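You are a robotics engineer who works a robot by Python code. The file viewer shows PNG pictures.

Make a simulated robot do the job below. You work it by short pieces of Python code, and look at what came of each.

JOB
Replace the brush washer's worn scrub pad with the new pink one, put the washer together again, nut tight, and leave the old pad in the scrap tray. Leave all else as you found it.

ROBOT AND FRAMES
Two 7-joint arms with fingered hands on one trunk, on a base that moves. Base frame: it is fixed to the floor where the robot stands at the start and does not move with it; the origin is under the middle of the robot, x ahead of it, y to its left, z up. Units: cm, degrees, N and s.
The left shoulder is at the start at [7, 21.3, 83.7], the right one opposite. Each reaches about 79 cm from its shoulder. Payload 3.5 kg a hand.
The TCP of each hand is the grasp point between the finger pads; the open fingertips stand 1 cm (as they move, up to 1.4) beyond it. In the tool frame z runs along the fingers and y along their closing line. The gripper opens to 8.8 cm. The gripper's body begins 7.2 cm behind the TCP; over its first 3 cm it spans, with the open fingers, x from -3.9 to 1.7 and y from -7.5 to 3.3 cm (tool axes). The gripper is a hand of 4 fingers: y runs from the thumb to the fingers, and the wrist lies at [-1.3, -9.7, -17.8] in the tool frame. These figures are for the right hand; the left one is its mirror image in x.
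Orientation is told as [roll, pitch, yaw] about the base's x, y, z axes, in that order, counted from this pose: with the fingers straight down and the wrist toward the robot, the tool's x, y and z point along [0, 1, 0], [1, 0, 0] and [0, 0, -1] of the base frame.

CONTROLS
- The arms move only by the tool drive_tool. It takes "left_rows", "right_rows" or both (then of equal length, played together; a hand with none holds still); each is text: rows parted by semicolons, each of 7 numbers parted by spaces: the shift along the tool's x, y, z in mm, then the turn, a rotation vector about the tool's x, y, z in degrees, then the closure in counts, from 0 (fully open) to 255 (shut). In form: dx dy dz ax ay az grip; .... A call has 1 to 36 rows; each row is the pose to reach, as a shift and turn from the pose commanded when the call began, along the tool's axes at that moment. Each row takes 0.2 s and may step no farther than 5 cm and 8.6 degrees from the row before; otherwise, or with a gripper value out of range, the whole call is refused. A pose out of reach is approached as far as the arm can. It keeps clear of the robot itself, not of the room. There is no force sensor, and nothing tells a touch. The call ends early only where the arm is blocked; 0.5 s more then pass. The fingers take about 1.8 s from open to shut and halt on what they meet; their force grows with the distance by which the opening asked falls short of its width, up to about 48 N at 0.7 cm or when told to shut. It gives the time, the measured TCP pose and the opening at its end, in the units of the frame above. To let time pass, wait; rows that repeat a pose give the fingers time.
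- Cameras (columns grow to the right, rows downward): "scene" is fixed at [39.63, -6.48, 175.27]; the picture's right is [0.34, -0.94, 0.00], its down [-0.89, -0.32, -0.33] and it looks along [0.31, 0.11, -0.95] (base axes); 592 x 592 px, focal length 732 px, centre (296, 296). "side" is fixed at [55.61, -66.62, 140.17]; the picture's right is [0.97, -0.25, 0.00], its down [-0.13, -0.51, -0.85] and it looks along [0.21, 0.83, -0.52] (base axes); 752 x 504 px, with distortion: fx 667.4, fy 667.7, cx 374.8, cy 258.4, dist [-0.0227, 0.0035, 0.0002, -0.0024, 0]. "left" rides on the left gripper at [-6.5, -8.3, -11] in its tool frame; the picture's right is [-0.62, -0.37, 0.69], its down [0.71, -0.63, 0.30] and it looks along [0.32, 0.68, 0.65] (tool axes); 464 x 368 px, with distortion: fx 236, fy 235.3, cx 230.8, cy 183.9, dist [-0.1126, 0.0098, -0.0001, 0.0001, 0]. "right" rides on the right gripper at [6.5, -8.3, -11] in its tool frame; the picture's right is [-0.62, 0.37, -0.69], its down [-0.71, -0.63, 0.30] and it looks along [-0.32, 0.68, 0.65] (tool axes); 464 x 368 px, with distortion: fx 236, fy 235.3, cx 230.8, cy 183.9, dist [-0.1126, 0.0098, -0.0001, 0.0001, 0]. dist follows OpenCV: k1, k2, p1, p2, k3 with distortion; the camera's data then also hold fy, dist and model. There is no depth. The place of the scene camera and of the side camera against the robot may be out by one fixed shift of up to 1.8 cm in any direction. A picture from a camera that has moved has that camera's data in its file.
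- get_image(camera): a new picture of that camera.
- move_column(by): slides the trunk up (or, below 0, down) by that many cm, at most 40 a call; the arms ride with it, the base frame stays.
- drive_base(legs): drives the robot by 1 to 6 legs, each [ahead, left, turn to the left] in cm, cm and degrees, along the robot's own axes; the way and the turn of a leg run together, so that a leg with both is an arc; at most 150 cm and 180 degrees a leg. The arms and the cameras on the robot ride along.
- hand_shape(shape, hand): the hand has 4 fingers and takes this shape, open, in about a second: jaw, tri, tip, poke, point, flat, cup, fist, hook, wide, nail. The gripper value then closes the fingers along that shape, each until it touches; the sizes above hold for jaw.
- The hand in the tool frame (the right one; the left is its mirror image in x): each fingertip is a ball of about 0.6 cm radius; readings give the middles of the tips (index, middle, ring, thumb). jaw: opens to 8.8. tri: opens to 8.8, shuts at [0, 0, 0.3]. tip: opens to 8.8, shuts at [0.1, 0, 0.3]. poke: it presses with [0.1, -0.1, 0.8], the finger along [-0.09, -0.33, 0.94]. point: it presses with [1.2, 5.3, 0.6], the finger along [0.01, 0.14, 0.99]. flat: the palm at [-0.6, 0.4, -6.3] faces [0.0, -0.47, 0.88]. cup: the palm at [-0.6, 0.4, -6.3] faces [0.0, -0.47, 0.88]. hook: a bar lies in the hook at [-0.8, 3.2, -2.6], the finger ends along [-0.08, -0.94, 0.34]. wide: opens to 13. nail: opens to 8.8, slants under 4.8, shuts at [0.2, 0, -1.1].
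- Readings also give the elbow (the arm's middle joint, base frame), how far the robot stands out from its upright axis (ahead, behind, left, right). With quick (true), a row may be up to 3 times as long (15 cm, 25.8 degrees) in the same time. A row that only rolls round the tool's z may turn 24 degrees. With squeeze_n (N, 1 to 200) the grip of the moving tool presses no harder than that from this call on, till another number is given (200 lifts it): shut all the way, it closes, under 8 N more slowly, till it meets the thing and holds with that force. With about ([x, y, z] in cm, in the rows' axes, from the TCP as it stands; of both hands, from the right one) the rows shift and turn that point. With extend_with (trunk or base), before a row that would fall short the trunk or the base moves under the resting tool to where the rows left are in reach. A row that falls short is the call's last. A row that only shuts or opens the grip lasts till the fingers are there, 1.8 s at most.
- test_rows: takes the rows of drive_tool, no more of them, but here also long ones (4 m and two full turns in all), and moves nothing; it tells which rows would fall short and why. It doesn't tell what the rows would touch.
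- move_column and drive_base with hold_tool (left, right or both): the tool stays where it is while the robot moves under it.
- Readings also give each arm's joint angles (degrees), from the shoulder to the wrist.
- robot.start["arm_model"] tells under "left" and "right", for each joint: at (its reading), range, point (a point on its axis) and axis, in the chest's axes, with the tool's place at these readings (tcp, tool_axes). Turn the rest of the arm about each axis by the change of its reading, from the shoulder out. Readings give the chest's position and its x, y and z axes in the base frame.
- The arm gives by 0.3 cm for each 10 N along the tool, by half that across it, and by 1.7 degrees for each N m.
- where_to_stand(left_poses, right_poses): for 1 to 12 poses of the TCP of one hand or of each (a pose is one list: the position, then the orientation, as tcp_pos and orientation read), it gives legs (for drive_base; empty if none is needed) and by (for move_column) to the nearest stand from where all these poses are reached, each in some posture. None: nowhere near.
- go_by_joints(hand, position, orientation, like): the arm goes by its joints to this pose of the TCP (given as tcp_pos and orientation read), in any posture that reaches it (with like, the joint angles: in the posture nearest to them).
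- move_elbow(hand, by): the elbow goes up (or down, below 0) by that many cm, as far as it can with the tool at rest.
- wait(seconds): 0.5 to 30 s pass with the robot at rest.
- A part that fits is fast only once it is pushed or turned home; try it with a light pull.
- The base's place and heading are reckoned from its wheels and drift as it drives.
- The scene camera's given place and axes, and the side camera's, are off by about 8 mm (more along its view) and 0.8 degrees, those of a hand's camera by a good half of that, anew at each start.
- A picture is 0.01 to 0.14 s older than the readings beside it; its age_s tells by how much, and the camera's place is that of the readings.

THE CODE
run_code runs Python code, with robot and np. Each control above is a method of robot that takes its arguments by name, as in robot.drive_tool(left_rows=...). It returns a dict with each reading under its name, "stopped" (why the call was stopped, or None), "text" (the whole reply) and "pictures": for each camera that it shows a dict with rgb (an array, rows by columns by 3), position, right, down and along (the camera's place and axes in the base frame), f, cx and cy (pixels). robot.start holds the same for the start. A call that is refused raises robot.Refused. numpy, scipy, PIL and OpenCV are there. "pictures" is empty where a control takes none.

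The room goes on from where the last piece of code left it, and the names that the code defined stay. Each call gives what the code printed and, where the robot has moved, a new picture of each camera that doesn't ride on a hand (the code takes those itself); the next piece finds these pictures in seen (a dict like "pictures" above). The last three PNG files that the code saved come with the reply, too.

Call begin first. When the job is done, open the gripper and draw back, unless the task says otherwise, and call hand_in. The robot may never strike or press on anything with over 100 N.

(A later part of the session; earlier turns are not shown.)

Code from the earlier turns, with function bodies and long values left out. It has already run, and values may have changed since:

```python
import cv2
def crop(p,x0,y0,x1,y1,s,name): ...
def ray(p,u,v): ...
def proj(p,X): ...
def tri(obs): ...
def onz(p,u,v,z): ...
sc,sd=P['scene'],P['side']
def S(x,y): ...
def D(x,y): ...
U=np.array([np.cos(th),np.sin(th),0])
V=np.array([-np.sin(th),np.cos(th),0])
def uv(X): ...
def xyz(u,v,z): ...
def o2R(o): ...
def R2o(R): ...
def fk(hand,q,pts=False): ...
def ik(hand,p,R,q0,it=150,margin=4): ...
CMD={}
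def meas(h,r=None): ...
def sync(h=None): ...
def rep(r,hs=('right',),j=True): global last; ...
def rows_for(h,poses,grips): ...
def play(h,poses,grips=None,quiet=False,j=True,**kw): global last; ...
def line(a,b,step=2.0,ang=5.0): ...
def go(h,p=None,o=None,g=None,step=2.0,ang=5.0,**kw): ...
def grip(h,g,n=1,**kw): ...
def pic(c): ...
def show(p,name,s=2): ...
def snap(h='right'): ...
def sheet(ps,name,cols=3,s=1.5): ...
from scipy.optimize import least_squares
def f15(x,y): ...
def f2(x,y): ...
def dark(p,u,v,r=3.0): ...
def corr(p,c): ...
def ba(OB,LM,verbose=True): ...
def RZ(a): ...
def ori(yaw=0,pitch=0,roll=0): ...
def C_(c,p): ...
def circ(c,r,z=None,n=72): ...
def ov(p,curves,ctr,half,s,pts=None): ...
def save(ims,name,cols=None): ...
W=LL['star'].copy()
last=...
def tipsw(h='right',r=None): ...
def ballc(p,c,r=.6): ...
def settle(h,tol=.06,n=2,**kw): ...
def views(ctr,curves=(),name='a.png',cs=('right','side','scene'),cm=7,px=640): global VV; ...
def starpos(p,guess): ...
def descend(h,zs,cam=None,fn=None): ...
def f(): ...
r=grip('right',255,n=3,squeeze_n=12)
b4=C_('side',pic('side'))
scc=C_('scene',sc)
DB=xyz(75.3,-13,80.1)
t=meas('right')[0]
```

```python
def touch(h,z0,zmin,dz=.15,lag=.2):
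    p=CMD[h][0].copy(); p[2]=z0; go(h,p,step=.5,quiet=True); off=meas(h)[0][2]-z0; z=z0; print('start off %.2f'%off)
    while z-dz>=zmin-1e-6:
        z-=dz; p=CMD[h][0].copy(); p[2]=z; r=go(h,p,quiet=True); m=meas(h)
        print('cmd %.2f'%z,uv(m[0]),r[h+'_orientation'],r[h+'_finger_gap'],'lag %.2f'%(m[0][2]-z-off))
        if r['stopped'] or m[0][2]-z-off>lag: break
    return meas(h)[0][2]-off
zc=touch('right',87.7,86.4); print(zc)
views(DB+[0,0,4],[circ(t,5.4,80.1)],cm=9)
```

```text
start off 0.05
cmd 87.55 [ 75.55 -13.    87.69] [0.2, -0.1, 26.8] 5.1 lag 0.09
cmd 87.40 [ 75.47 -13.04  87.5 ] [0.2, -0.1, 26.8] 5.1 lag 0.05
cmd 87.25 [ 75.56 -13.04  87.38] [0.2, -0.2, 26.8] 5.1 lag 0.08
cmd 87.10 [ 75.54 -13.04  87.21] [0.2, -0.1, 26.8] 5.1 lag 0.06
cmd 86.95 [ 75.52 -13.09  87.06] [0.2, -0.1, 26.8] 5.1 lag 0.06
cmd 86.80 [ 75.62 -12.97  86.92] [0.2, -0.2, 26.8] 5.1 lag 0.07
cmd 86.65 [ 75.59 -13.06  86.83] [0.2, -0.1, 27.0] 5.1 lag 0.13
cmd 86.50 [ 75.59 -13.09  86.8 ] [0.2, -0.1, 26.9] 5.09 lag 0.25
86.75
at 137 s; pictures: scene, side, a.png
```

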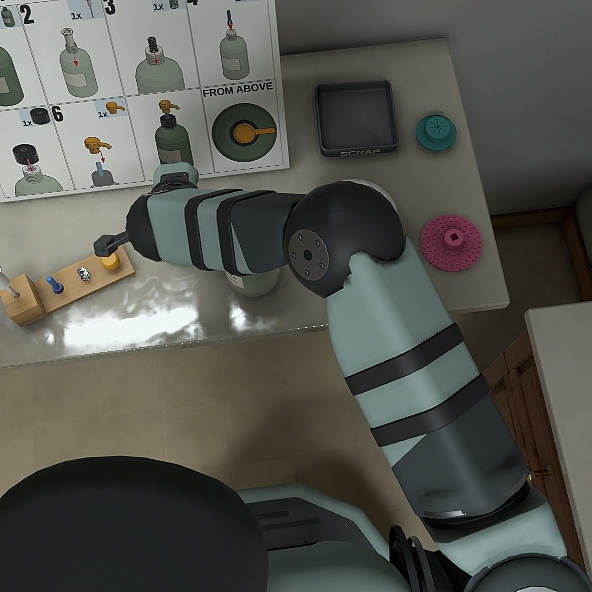

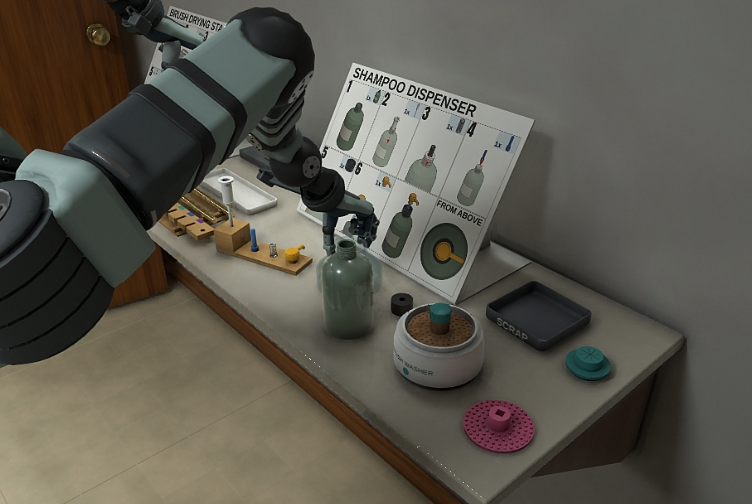

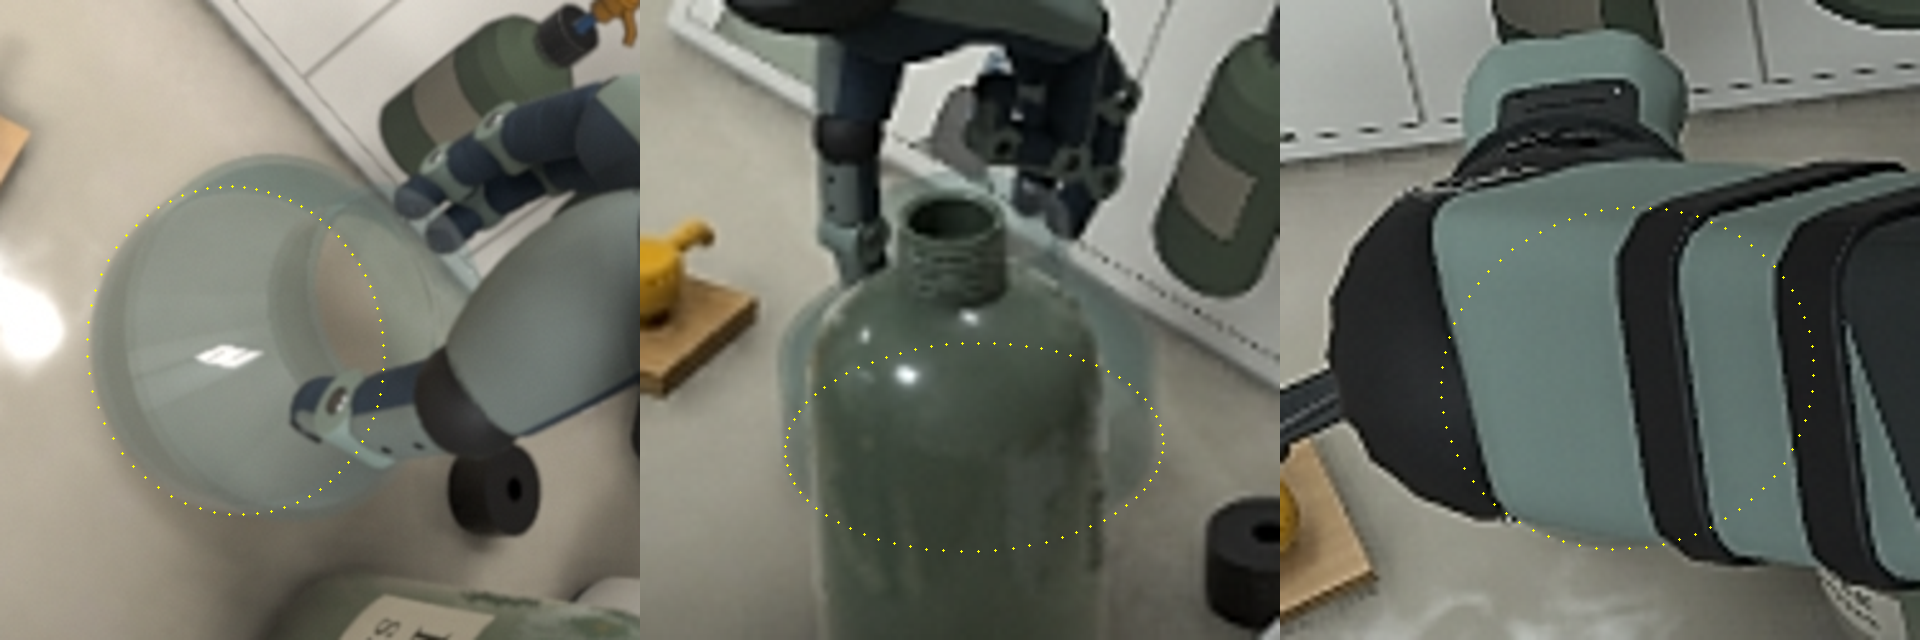

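```python
descend('right',[86.7]); DOME_PUT=meas('right')
grip('right',10,n=2)
go('right',CMD['right'][0]+[0,0,3],step=1); go('right',DB+[0,0,21],step=2)
go('right',[W[0],W[1],101],ori(0),g=120)
go('right',[W[0],W[1],92.5],ori(0))
cv=[circ(W,1.3,89.2),circ(W,1.3,87.8),circ(W,1.2,85.7),circ(W,4.7,86.7)]
views(W-[0,0,7.5],cv,cm=5.5)
views(W-[0,0,6.5],[],cm=3,name='b.png')
```

```text
cmd 86.70 [ 75.59 -13.08  86.83] [0.1, 0.0, 26.9] 5.09 [ 0.75  3.11  0.33 -0.79  3.05  0.46 -0.02 -3.31  0.27] 
t=139.0 stop=None | right uvz=[ 75.58 -13.06  86.81] o=[ 0.1  0.  26.9] gap=8.18 q=[111 -14  43  77  45   6   5]
t=140.0 stop=None | right uvz=[ 75.51 -12.99  89.94] o=[ 0.2 -0.1 26.9] gap=8.18 q=[116 -13  45  79  46   4   5]
t=141.8 stop=None | right uvz=[ 75.48 -13.15 101.11] o=[ 0.2  0.  26.9] gap=8.18 q=[129 -10  52  80  52  -8   1]
t=144.7 stop=None | right uvz=[ 72.09 -36.38 101.17] o=[ 0.2 -0.1 26.9] gap=4.6 q=[140  30  39 112  44   5 -15]
t=146.2 stop=None | right uvz=[ 72.03 -36.61  92.48] o=[ 0.1 -0.1 26.9] gap=4.6 q=[129  29  35 112  37  17 -16]
at 146 s; pictures: scene, side, a.png, b.png
```

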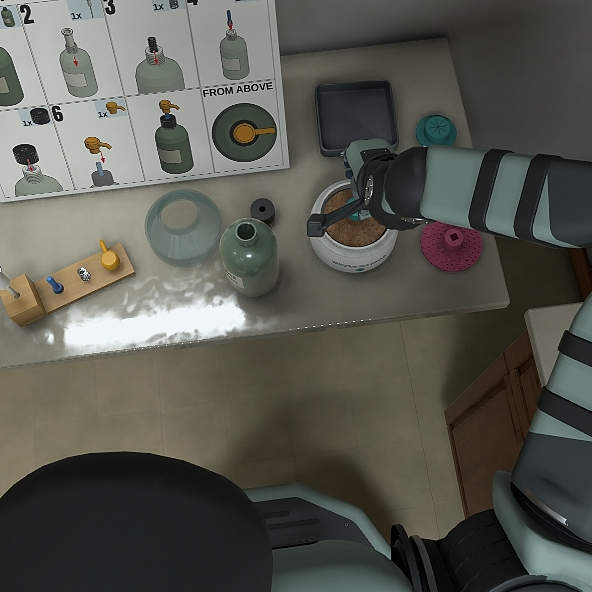

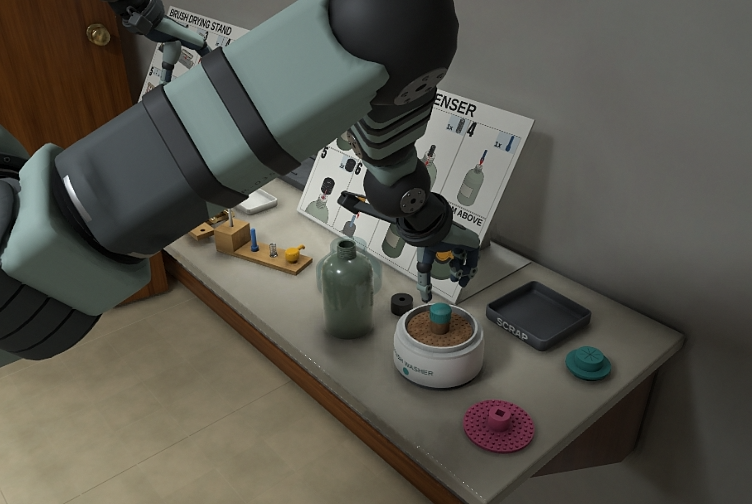

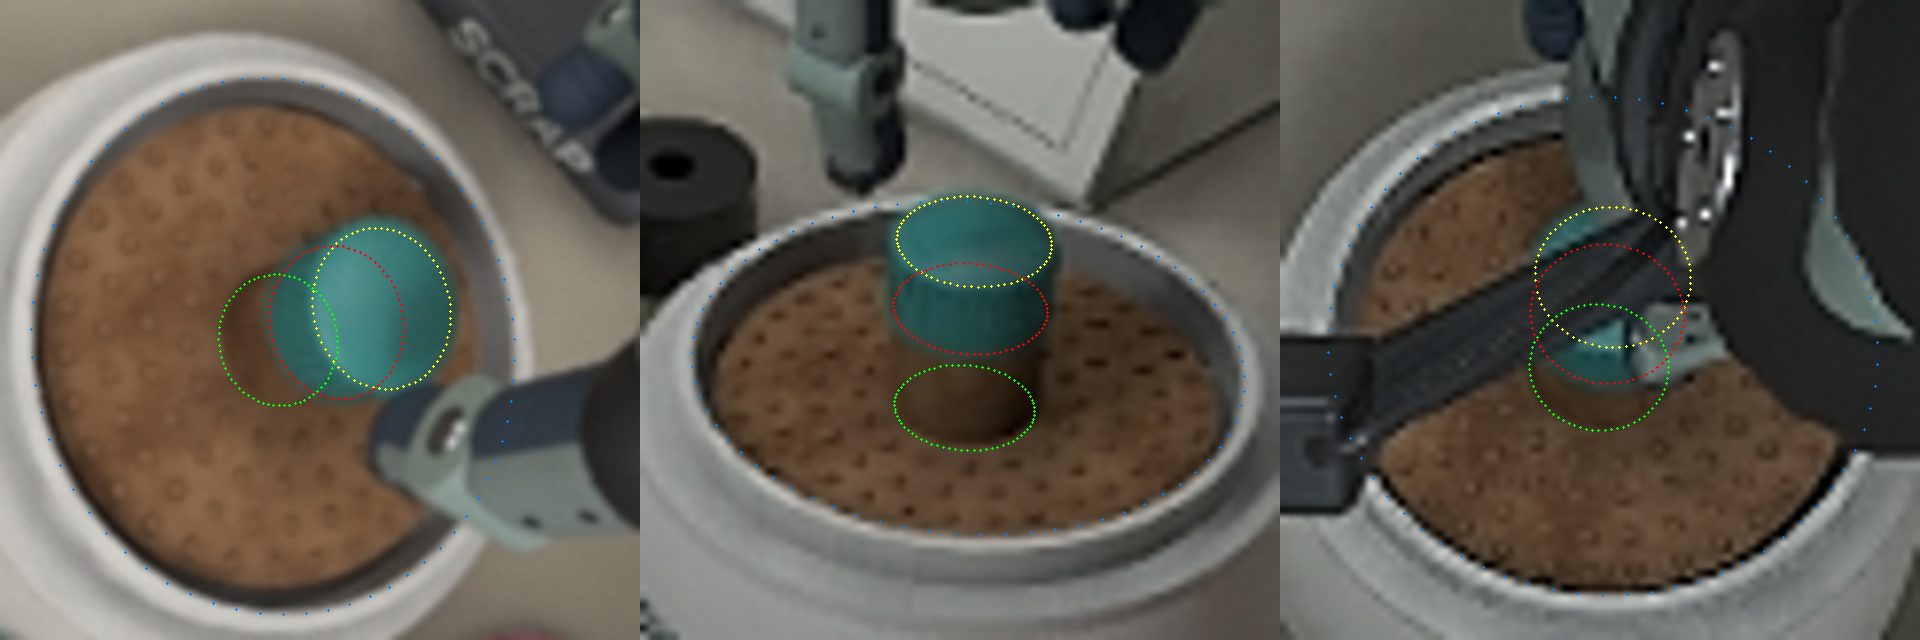

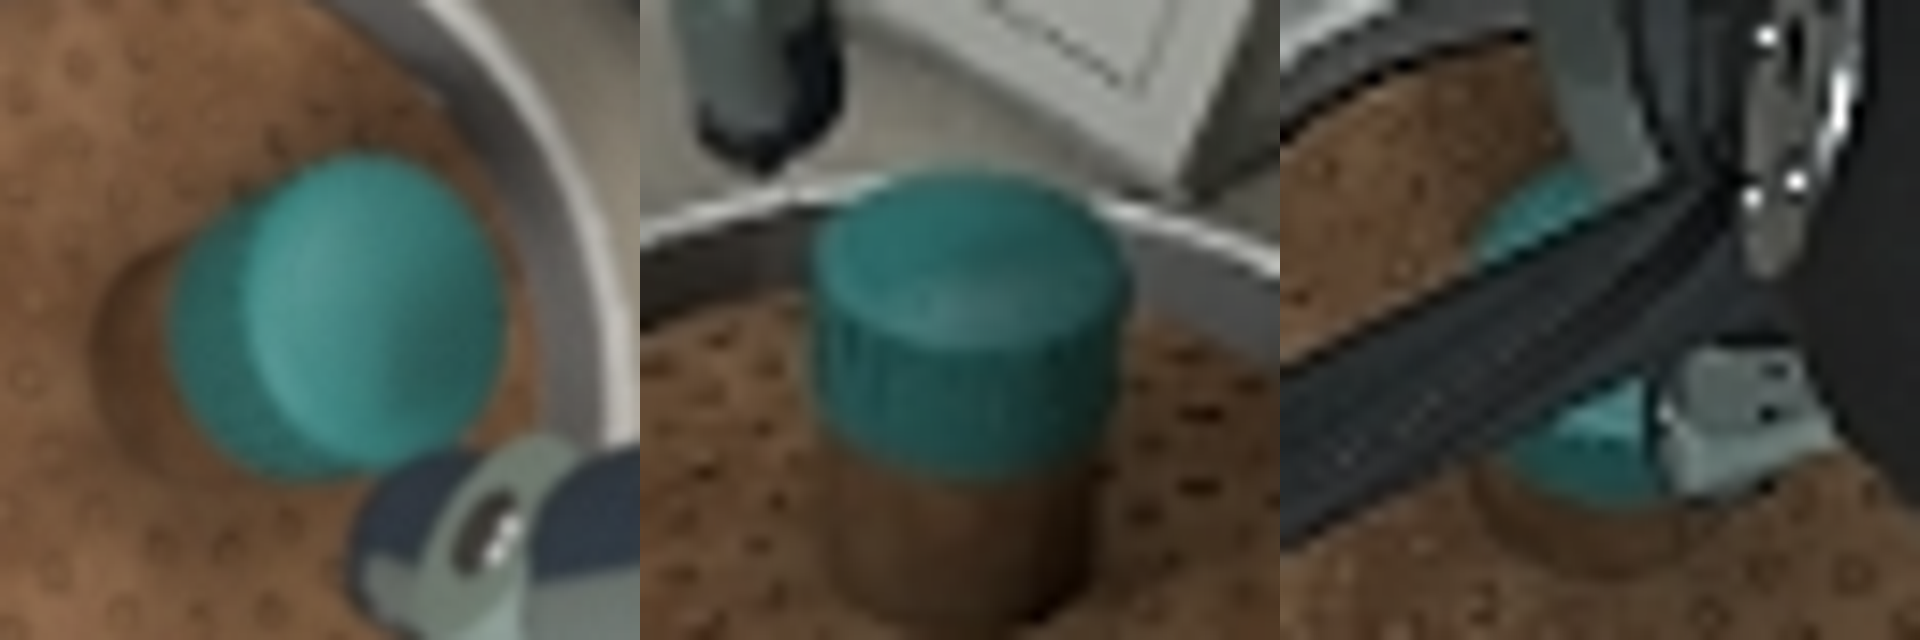

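```python
from scipy.ndimage import map_coordinates, gaussian_filter
def edgepts(p,c,r,chan,sign,w=3.0,n=72,thr=4,amin=None):
    g=gaussian_filter(chan(p['rgb'].astype(float)),.6)
    a=np.linspace(0,2*np.pi,n,endpoint=False); d=np.stack([np.cos(a),np.sin(a),0*a],1)
    q=proj(p,c+r*d); q2=proj(p,c+r*np.stack([np.cos(a+.01),np.sin(a+.01),0*a],1)); tg=q2-q; nr=np.stack([tg[:,1],-tg[:,0]],1); nr/=np.linalg.norm(nr,axis=1)[:,None]
    nr*=np.sign(((q-proj(p,c)[0])*nr).sum(1))[:,None]
    s=np.arange(-w,w+.01,.1); out=[]
    for i in range(n):
        pts=q[i]+s[:,None]*nr[i]
        v1=map_coordinates(g,[(pts+.5*nr[i])[:,1],(pts+.5*nr[i])[:,0]],order=1,mode='nearest'); v0=map_coordinates(g,[(pts-.5*nr[i])[:,1],(pts-.5*nr[i])[:,0]],order=1,mode='nearest')
        gr=sign*(v1-v0); k=gr.argmax()
        if gr[k]>thr and 3<k<len(s)-4:
            m=(gr>.6*gr[k])&(np.abs(s-s[k])<1.5); out.append(q[i]+nr[i]*(s[m]*gr[m]).sum()/gr[m].sum())
    return np.array(out)
def fitcirc(ps,c,r,chan,sign,free='xyzr',w=3.0,thr=4,it=3):
    x=np.r_[c,r]; idx=['xyzr'.index(k) for k in free]
    for _ in range(it):
        E=[]
        for p in ps:
            e=edgepts(p,x[:3],x[3],chan,sign,w=w,thr=thr)
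            if len(e): E.append((p['position'],np.array([ray(p,*a)[1] for a in e])))
        def res(y):
            xx=x.copy(); xx[idx]=y; o=[]
            for pos,d in E:
                X=pos+d*((xx[2]-pos[2])/d[:,2])[:,None]; o.append(np.linalg.norm(X[:,:2]-xx[:2],axis=1)-xx[3])
            return np.concatenate(o)
        s=least_squares(res,x[idx],loss='cauchy',f_scale=.03); x[idx]=s.x
    return x,len(s.fun),np.median(np.abs(s.fun))
lum=lambda a:a.mean(2)
NV=[VV['right']]
for y in (60,120,-50):
    go('right',None,ori(y),ang=10); NV.append(C_('right',pic('right')))
for p in NV:
    x,n,e=fitcirc([p],np.r_[W[:2],86.7],4.65,lum,1,'xyr'); print(uv(x[:3]),x[3],n,e)
x,n,e=fitcirc(NV,np.r_[W[:2],86.7],4.65,lum,1); print('all',uv(x[:3]),x[3],n,e)
RIM=x.copy()
for c in ('side','scene'):
    x,n,e=fitcirc([VV[c]],RIM[:3],RIM[3],lum,1,'xyr'); print(c,uv(x[:3]),x[3],n,e)
cv=[circ(RIM[:3],1.42,89.25),circ(RIM[:3],1.42,87.75),circ(RIM[:3],RIM[3])]
save([ov(p,cv,np.r_[W[:2],87],75,3.3) for p in NV],'a.png')
```

```text
t=148.6 stop=None | right uvz=[ 71.95 -36.3   92.48] o=[ 0.3  0.  86.9] gap=4.6 q=[126  37  28  96   8 -23 -81]
t=150.3 stop=None | right uvz=[ 71.96 -36.29  92.48] o=[ -0.3  -0.3 146.9] gap=4.6 q=[ 114   20   21   65   -9  -73 -116]
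t=154.3 stop=None | right uvz=[ 72.03 -36.25  92.54] o=[  0.1   0.2 -23.4] gap=4.6 q=[121   8  43  98  71   2  41]
[ 71.86 -36.37  86.7 ] 4.684258899693532 66 0.005845937125844358
[ 71.92 -36.39  86.7 ] 4.7124369196043805 66 0.007286803964925426
[ 71.93 -36.36  86.7 ] 4.691811641740605 66 0.005555062536340305
[ 71.92 -36.31  86.7 ] 4.65196572035716 66 0.005232697859849367
all [ 71.91 -36.36  86.67] 4.689983626276039 264 0.023950015197546026
side [ 71.76 -36.45  86.67] 4.6569037833259195 72 0.014960550179318854
scene [ 71.82 -36.4   86.67] 4.6723610361674135 53 0.01657084722424962
at 154 s; pictures: scene, side, a.png
```

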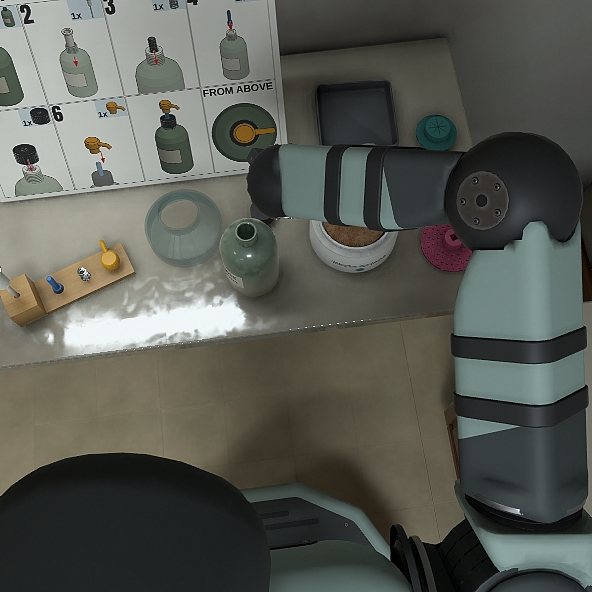

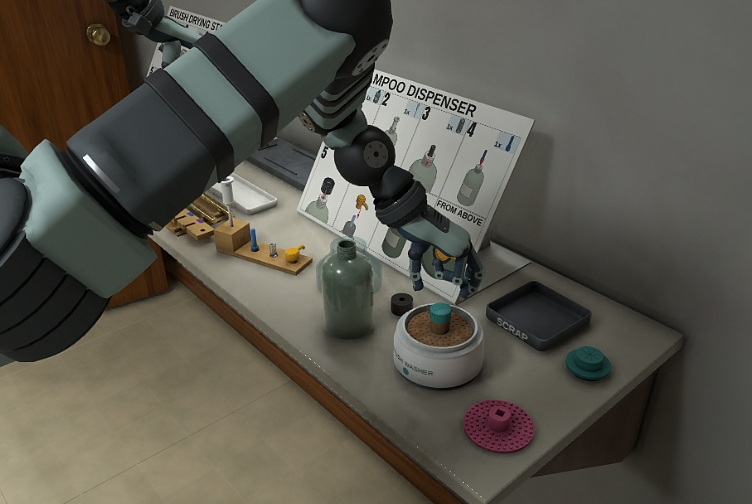

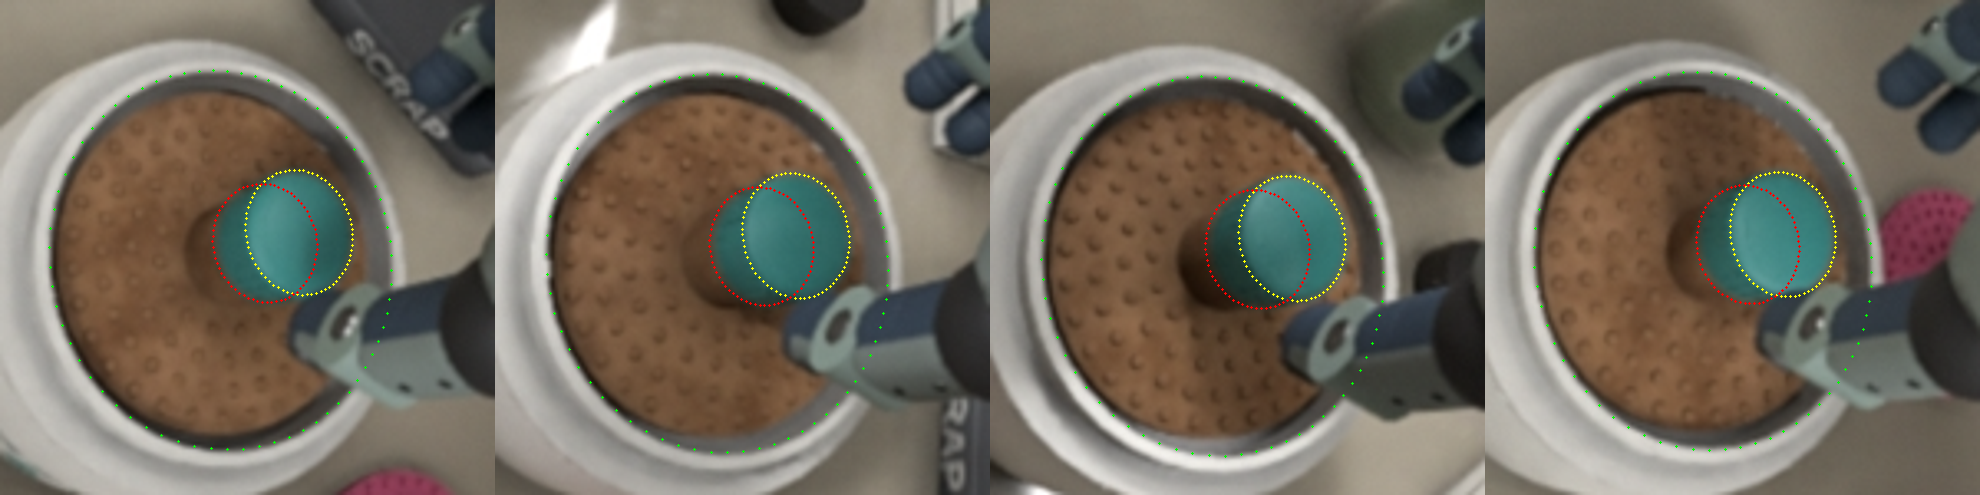

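```python
AX=np.r_[RIM[:2],0]
def at(z,ax=None): ax=AX if ax is None else ax; return np.array([ax[0],ax[1],z])
def rimfit(p=None,c0=None):
    p=p or C_('right',pic('right')); x,n,e=fitcirc([p],at(RIM[2],c0),RIM[3],lum,1,'xy',w=4); return x[:3],n,e
def rim_tool():
    c,n,e=rimfit(); t,R=meas('right'); print('rim',uv(c),n,'%.3f'%e,'axis in tool',(R.T@(np.r_[c[:2],t[2]]-t))[:2]); return c
go('right',at(90.5),ori(-30),g=125); sync('right'); go('right',at(88.8),ori(-30),step=.6); rim_tool()
s0=C_('side',pic('side')); h0=C_('right',pic('right'))
r=grip('right',255,n=3,squeeze_n=25); print(r['right_fingertips']); rim_tool()
go('right',None,ori(-10),ang=3); print(last['right_fingertips']); rim_tool()
s1=C_('side',pic('side')); h1=C_('right',pic('right'))
save([ov(s0,[],at(85),60,7),ov(s1,[],at(85),60,7)],'a.png')
def top(p,z,half=6.5,res=50,c=None):
    c=at(z) if c is None else np.r_[c[:2],z]; g=(np.arange(int(2*half*res))+.5)/res-half
    X=c+(-g[:,None,None])*U+(-g[None,:,None])*V; q=proj(p,X.reshape(-1,3)).reshape(len(g),len(g),2).astype(np.float32)
    return cv2.remap(p['rgb'],q[...,0],q[...,1],cv2.INTER_CUBIC)
save([top(h0,85.7),top(h1,85.7)],'b.png')
```

```text
t=156.2 stop=None | right uvz=[ 72.08 -36.46  90.66] o=[ 0.2  0.1 -3.4] gap=4.57 q=[122  15  39 106  58  14  24]
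t=157.4 stop=None | right uvz=[ 71.78 -36.42  88.79] o=[ 0.1  0.1 -2.7] gap=4.57 q=[120  14  38 106  57  16  25]
rim [ 71.75 -36.36  86.67] 58 0.019 axis in tool [ 0.03 -0.05]
t=159.6 stop=None | right uvz=[ 71.77 -36.41  88.76] o=[ 0.1  0.1 -2.7] gap=1.77 q=[120  14  38 106  57  16  25]
[[0.79, 1.45, 0.33], [-0.88, 1.58, 0.26], [-2.03, -0.59, -5.16], [0.03, -1.59, 0.21]]
rim [ 71.76 -36.36  86.67] 63 0.017 axis in tool [ 0.04 -0.04]
t=161.4 stop=None | right uvz=[ 71.79 -36.48  88.78] o=[-0.2 -0.1 17.2] gap=1.67 q=[123  22  34 110  41  21  -1]
[[0.9, 1.54, 0.23], [-0.84, 1.51, 0.28], [-2.12, -0.37, -5.49], [0.03, -1.59, 0.21]]
rim [ 71.79 -36.42  86.67] 63 0.018 axis in tool [ 0.06 -0.02]
at 161 s; pictures: scene, side, a.png, b.png
```

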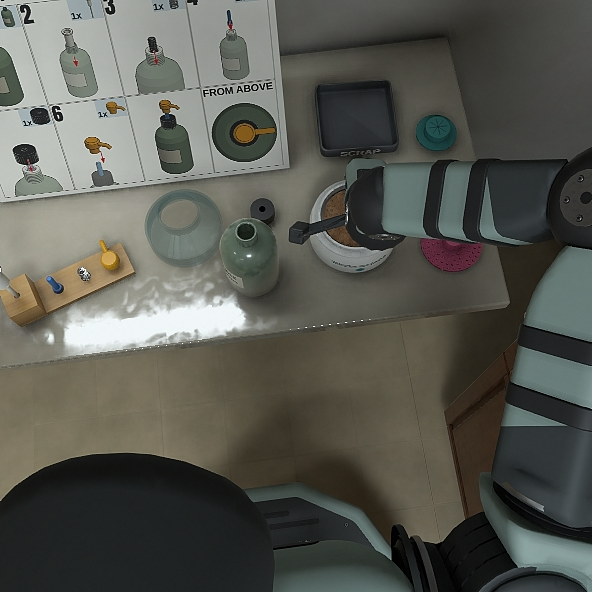

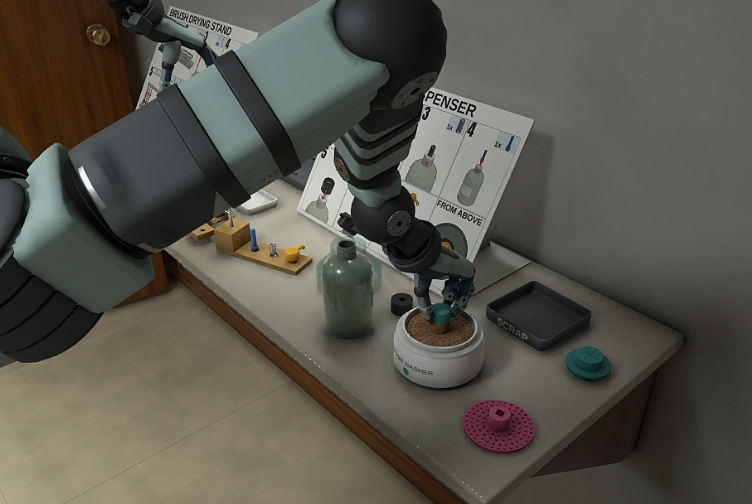

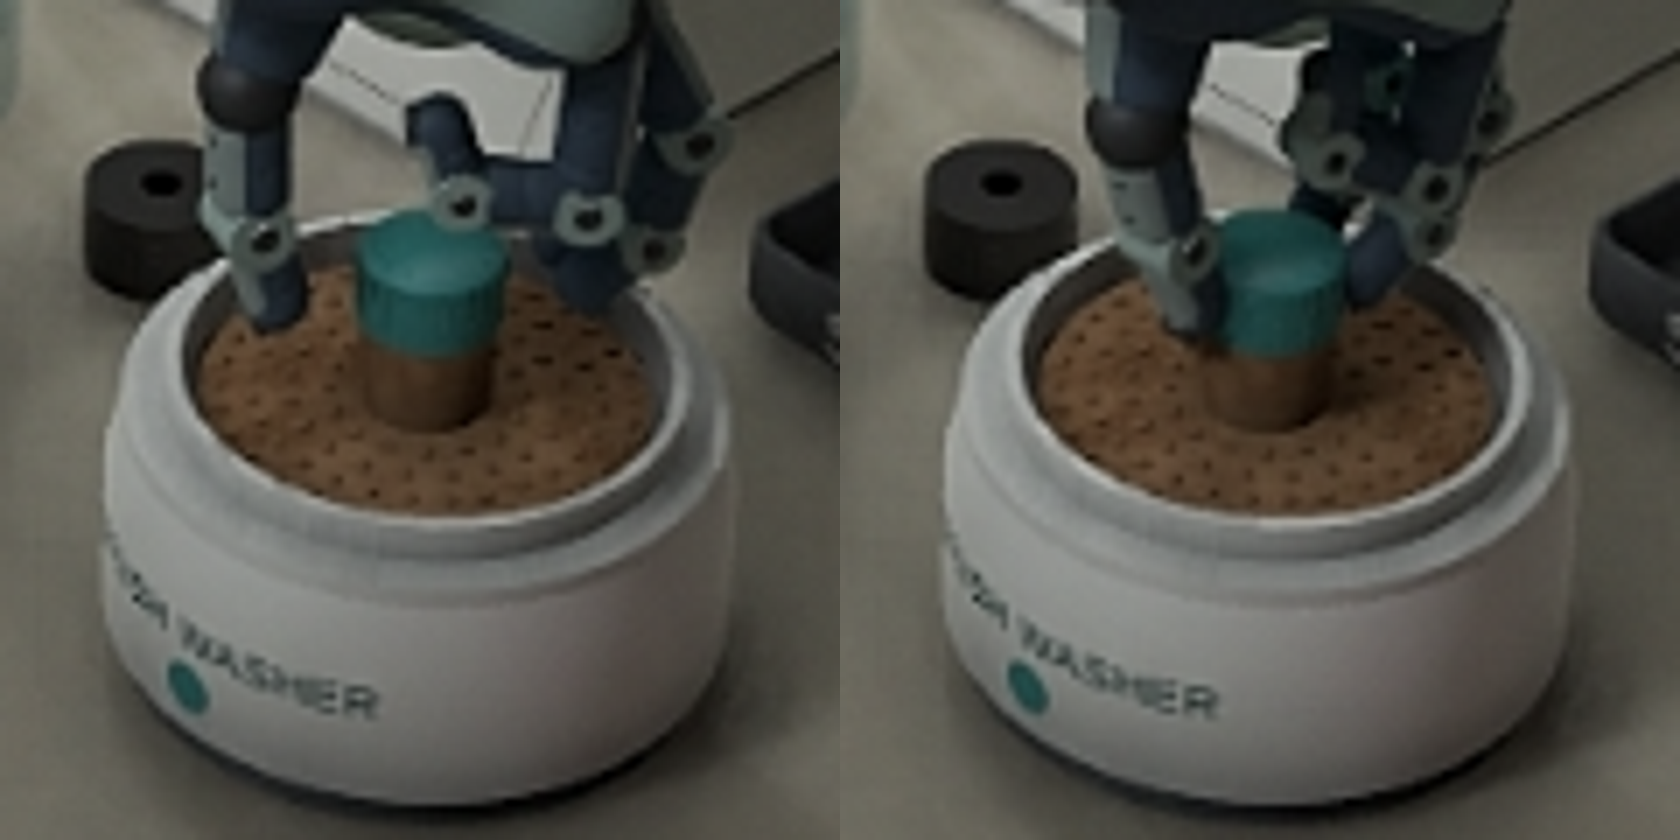

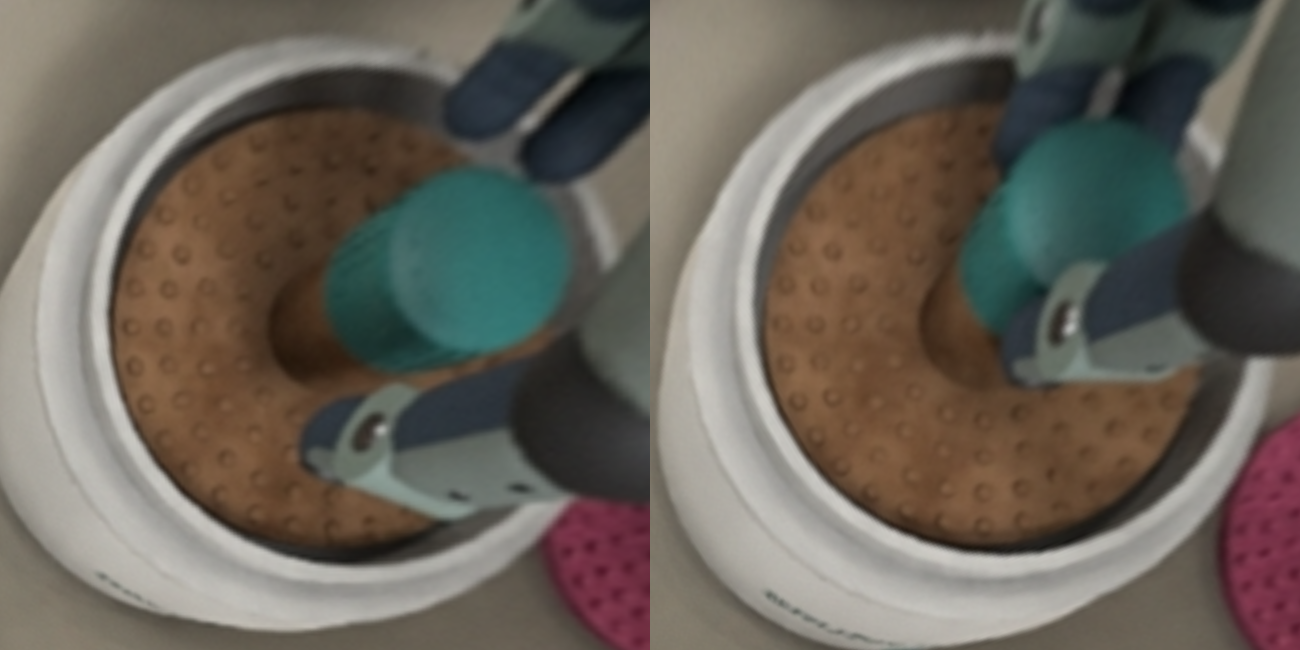

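```python
def turn(y0,y1,z0,z1,ang=5,ax=None,**kw):
    n=int(np.ceil(abs(y1-y0)/ang)); c=CMD['right'][0] if ax is None else ax
    return play('right',[(at(z0+(z1-z0)*k/n,c),ori(y0+(y1-y0)*k/n)) for k in range(1,n+1)],**kw)
turn(-10,50,88.8,88.83); print(last['right_fingertips']); rim_tool()
turn(50,110,88.83,88.88); print(last['right_fingertips']); rim_tool()
grip('right',125,n=2); rim_tool()
turn(110,-30,88.88,88.88,ang=10); rim_tool()
s2=C_('side',pic('side')); h2=C_('right',pic('right'))
teal=lambda a:(a[...,1]+a[...,2])/2-a[...,0]
def nutprof(s):
    zs=np.arange(86.3,92.5,.02); d=s['position']-at(88); d[2]=0; d/=np.linalg.norm(d); sidev=np.cross(d,[0,0,1]); g=teal(s['rgb'].astype(float)); pr=0
    for o in np.linspace(-.3,.3,7):
        q=proj(s,np.array([at(z)+d*1.42+sidev*o for z in zs])); pr=pr+map_coordinates(g,[q[:,1],q[:,0]],order=1)/7
    gr=gaussian_filter(pr,3,order=1); k=gr.argmax(); m=(np.abs(zs-zs[k])<.3)*np.clip(gr,0,None)**2
    return (zs*m).sum()/m.sum()
print('nut bottom z',[round(nutprof(s),3) for s in (s0,s1,s2)])
save([ov(s0,[],at(87.5),35,12),ov(s2,[],at(87.5),35,12)],'a.png')
save([top(h0,85.7),top(h2,85.7)],'b.png')
```

```text
t=164.1 stop=None | right uvz=[ 71.81 -36.47  88.78] o=[-0.3 -0.1 77.5] gap=1.6 q=[123  34  23 100   2 -11 -73]
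[[0.87, 1.4, 0.3], [-0.7, 1.41, 0.29], [-2.08, -0.25, -5.51], [-0.09, -1.74, 0.17]]
rim [ 71.77 -36.37  86.67] 65 0.014 axis in tool [0.1  0.05]
t=166.8 stop=None | right uvz=[ 71.99 -36.45  88.67] o=[  0.2  -0.1 137.4] gap=1.62 q=[ 111   21   18   67  -16  -63 -107]
[[0.83, 1.42, 0.28], [-0.7, 1.41, 0.29], [-2.08, -0.25, -5.51], [0.13, -1.72, 0.28]]
rim [ 71.82 -36.47  86.67] 66 0.007 axis in tool [0.17 0.04]
t=168.5 stop=None | right uvz=[ 71.95 -36.39  88.76] o=[  0.2   0.2 137.2] gap=4.49 q=[ 111   21   18   67  -16  -63 -107]
rim [ 71.86 -36.38  86.67] 64 0.008 axis in tool [0.08 0.04]
t=171.9 stop=None | right uvz=[ 71.92 -36.31  88.84] o=[-0.1 -0.1 -2.9] gap=4.53 q=[120  13  38 106  56  16  26]
rim [ 71.79 -36.46  86.67] 59 0.013 axis in tool [-0.2  -0.03]
nut bottom z [np.float64(87.781), np.float64(87.777), np.float64(87.831)]
at 172 s; pictures: scene, side, a.png, b.png
```

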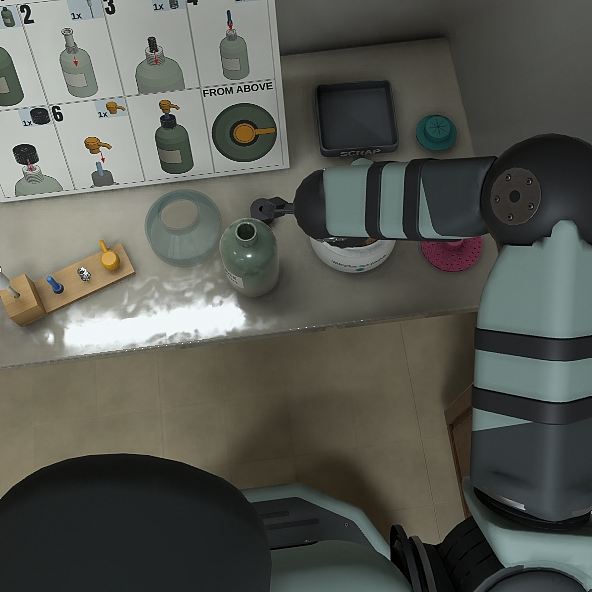

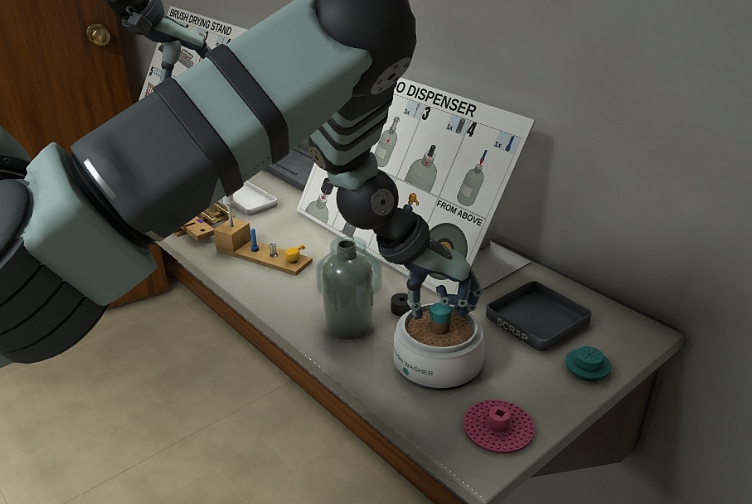

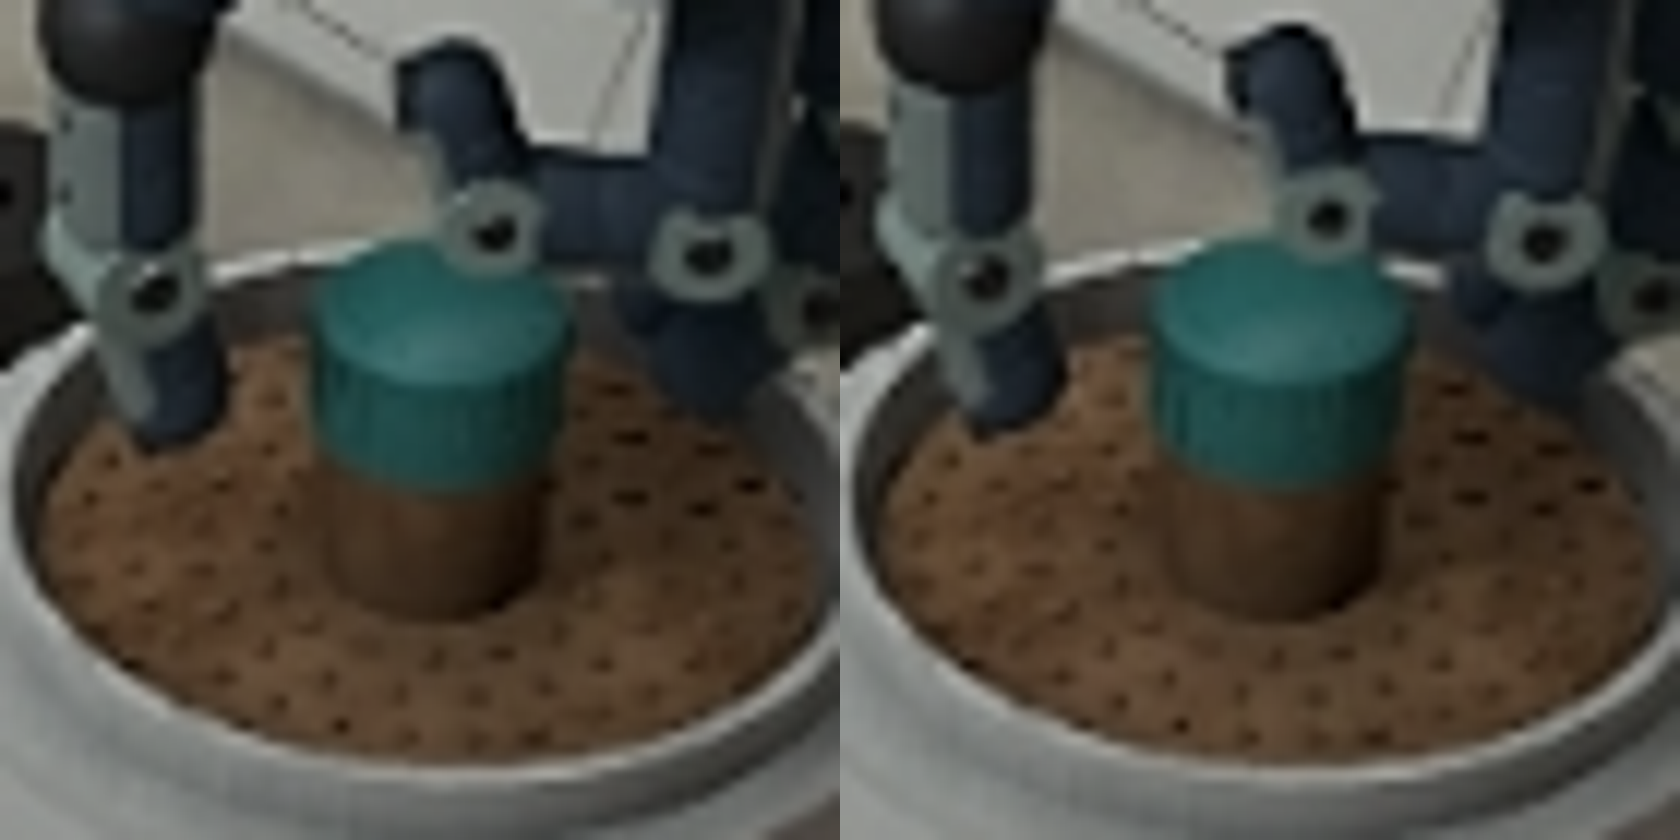

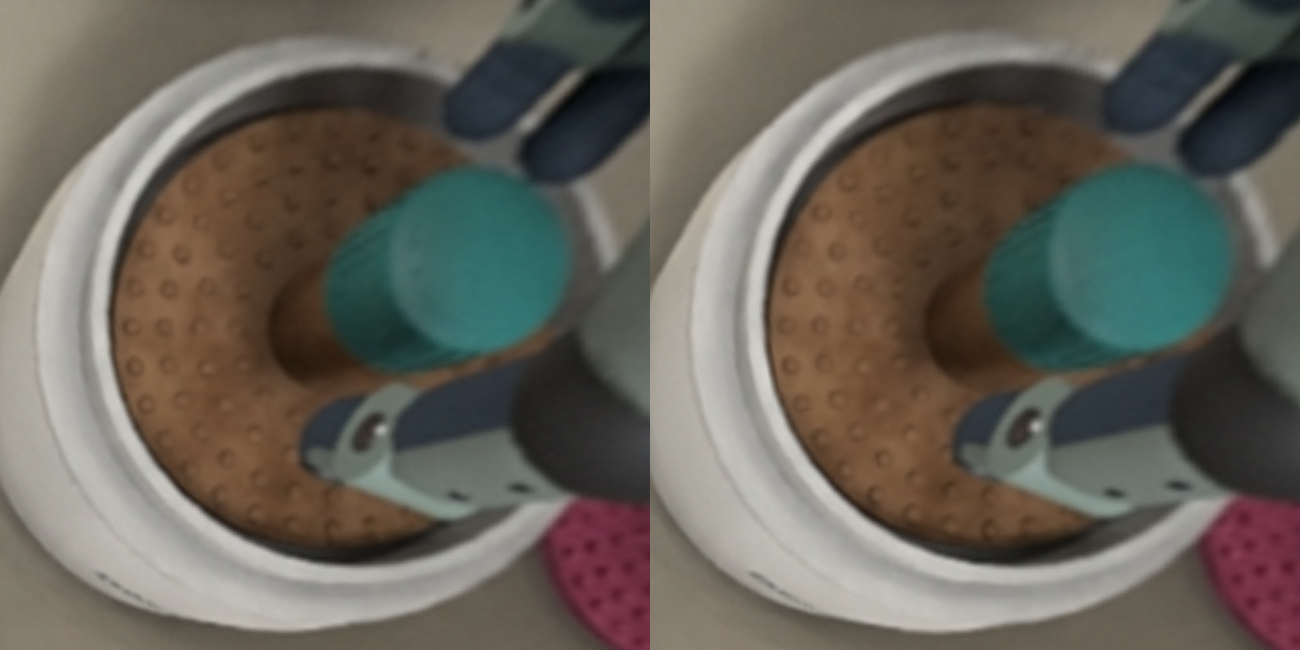

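```python
def nutz_hand(p=None,z0=87.85):
    p=p or C_('right',pic('right')); c,n,e=rimfit(p)
    zs=np.arange(86.3,z0+1.3,.02); d=p['position']-at(88,c); d[2]=0; d/=np.linalg.norm(d); g=teal(p['rgb'].astype(float)); pr=0
    for a in np.linspace(-45,-10,7):
        q=proj(p,np.array([at(z,c)+RZ(a)@d*1.42 for z in zs])); pr=pr+map_coordinates(g,[q[:,1],q[:,0]],order=1)/7
    gr=gaussian_filter(pr,3,order=1); k=gr.argmax(); m=(np.abs(zs-zs[k])<.35)*np.clip(gr,0,None)**2
    return round(float((zs*m).sum()/m.sum()),3)
print('ref',nutz_hand(h0),nutz_hand(h1),nutz_hand(h2))
total=140; zc=88.8
def stroke_out(sq=15,pull=.25):
    global total,zc
    go('right',at(zc,CMD['right'][0]),ori(-30),quiet=True)
    grip('right',255,n=2,squeeze_n=sq,quiet=True); a=nutz_hand()
    turn(-30,110,zc,zc+.06,j=False); zc+=.06; total+=140; b=nutz_hand(); z1=meas('right')[0][2]
    go('right',CMD['right'][0]+[0,0,pull],step=.13,quiet=True); c=nutz_hand(); z2=meas('right')[0][2]
    print('total',total,'nut z start/end/pulled',a,b,c,'tcp rise %.2f'%(z2-z1),'gap',last['right_finger_gap'])
    return c-b
def back():
    go('right',at(zc,CMD['right'][0]),quiet=True); grip('right',130,n=2,quiet=True); turn(110,-30,zc,zc,ang=10,quiet=True)
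    print('side nut z %.3f'%nutprof(C_('side',pic('side'))),'hand',nutz_hand()); rim_tool()
d=stroke_out()
views(at(88),cm=5,cs=('right','side'))
```

```text
ref 87.883 87.896 87.979
t=180.5 stop=None | right uvz=[ 71.75 -36.56  88.73] o=[  0.2   0.  137.4] gap=1.87
total 280 nut z start/end/pulled 87.955 87.981 88.01 tcp rise -0.05 gap 1.77
at 181 s; pictures: scene, side, a.png
```

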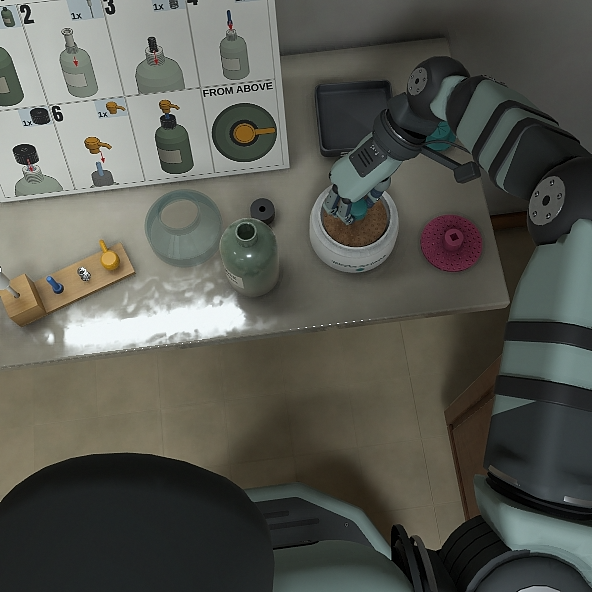

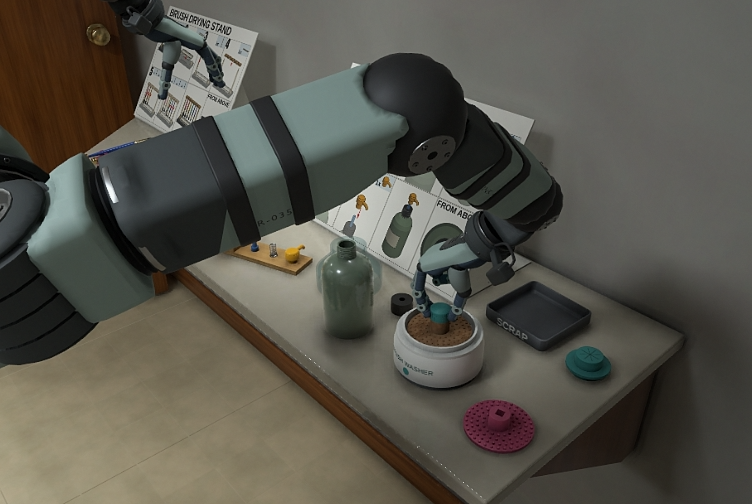

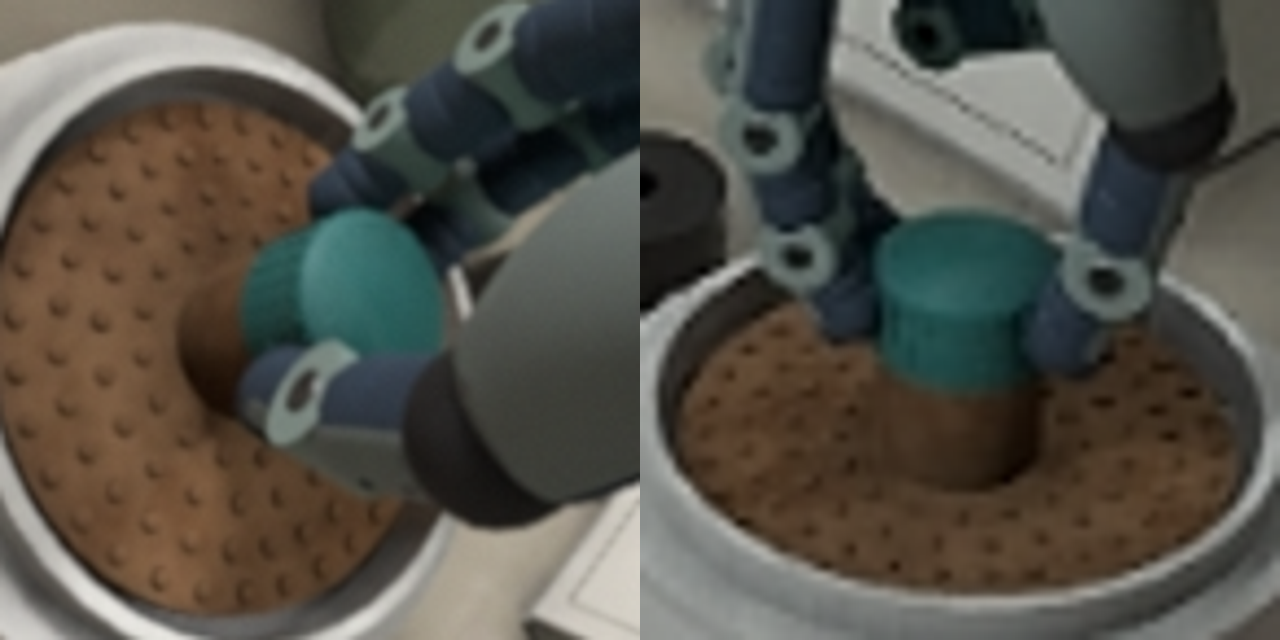

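```python
def sz(): return round(float(nutprof(C_('side',pic('side')))),3)
def siderim():
    x,n,e=fitcirc([C_('side',pic('side'))],RIM[:3],4.657,lum,1,'xy'); return uv(x[:3])[:2]
print('now',sz(),siderim())
def stroke_out(sq=15,pull=.25):
    global total,zc
    go('right',at(zc,CMD['right'][0]),ori(-30),quiet=True)
    grip('right',255,n=2,squeeze_n=sq,quiet=True)
    turn(-30,110,zc,zc+.1,j=False); zc+=.06; total+=140; b=sz(); z1=meas('right')[0][2]
    go('right',CMD['right'][0]+[0,0,pull],step=.13,quiet=True); c=sz(); z2=meas('right')[0][2]
    print('total',total,'nut z end/pulled',b,c,'tcp rise %.2f'%(z2-z1),'gap',last['right_finger_gap'],siderim())
    return c-b
for k in range(3):
    back(); d=stroke_out()
    if d>.08 or last['stopped']: break
views(at(88),cm=5,cs=('right','side'))
```

```text
now 87.875 [ 71.76 -36.44]
side nut z 87.873 hand 88.02
rim [ 71.84 -36.4   86.67] 58 0.009 axis in tool [-0.11  0.01]
t=194.4 stop=None | right uvz=[ 71.85 -36.5   88.72] o=[  0.3  -0.1 137.1] gap=1.92
total 420 nut z end/pulled 87.904 87.909 tcp rise 0.01 gap 1.92 [ 71.76 -36.45]
side nut z 87.903 hand 88.014
rim [ 71.92 -36.49  86.67] 58 0.013 axis in tool [-0.11  0.09]
t=209.1 stop=None | right uvz=[ 71.78 -36.38  88.77] o=[  0.   -0.1 137.2] gap=2.02
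total 560 nut z end/pulled 87.932 87.929 tcp rise 0.04 gap 1.97 [ 71.76 -36.45]
side nut z 87.928 hand 88.071
rim [ 71.91 -36.43  86.67] 58 0.010 axis in tool [-0.17  0.07]
t=223.2 stop=None | right uvz=[ 71.67 -36.42  88.94] o=[  0.4   0.2 136.8] gap=1.8
total 700 nut z end/pulled 87.934 87.927 tcp rise 0.05 gap 1.8 [ 71.76 -36.45]
at 224 s; pictures: scene, side, a.png
```

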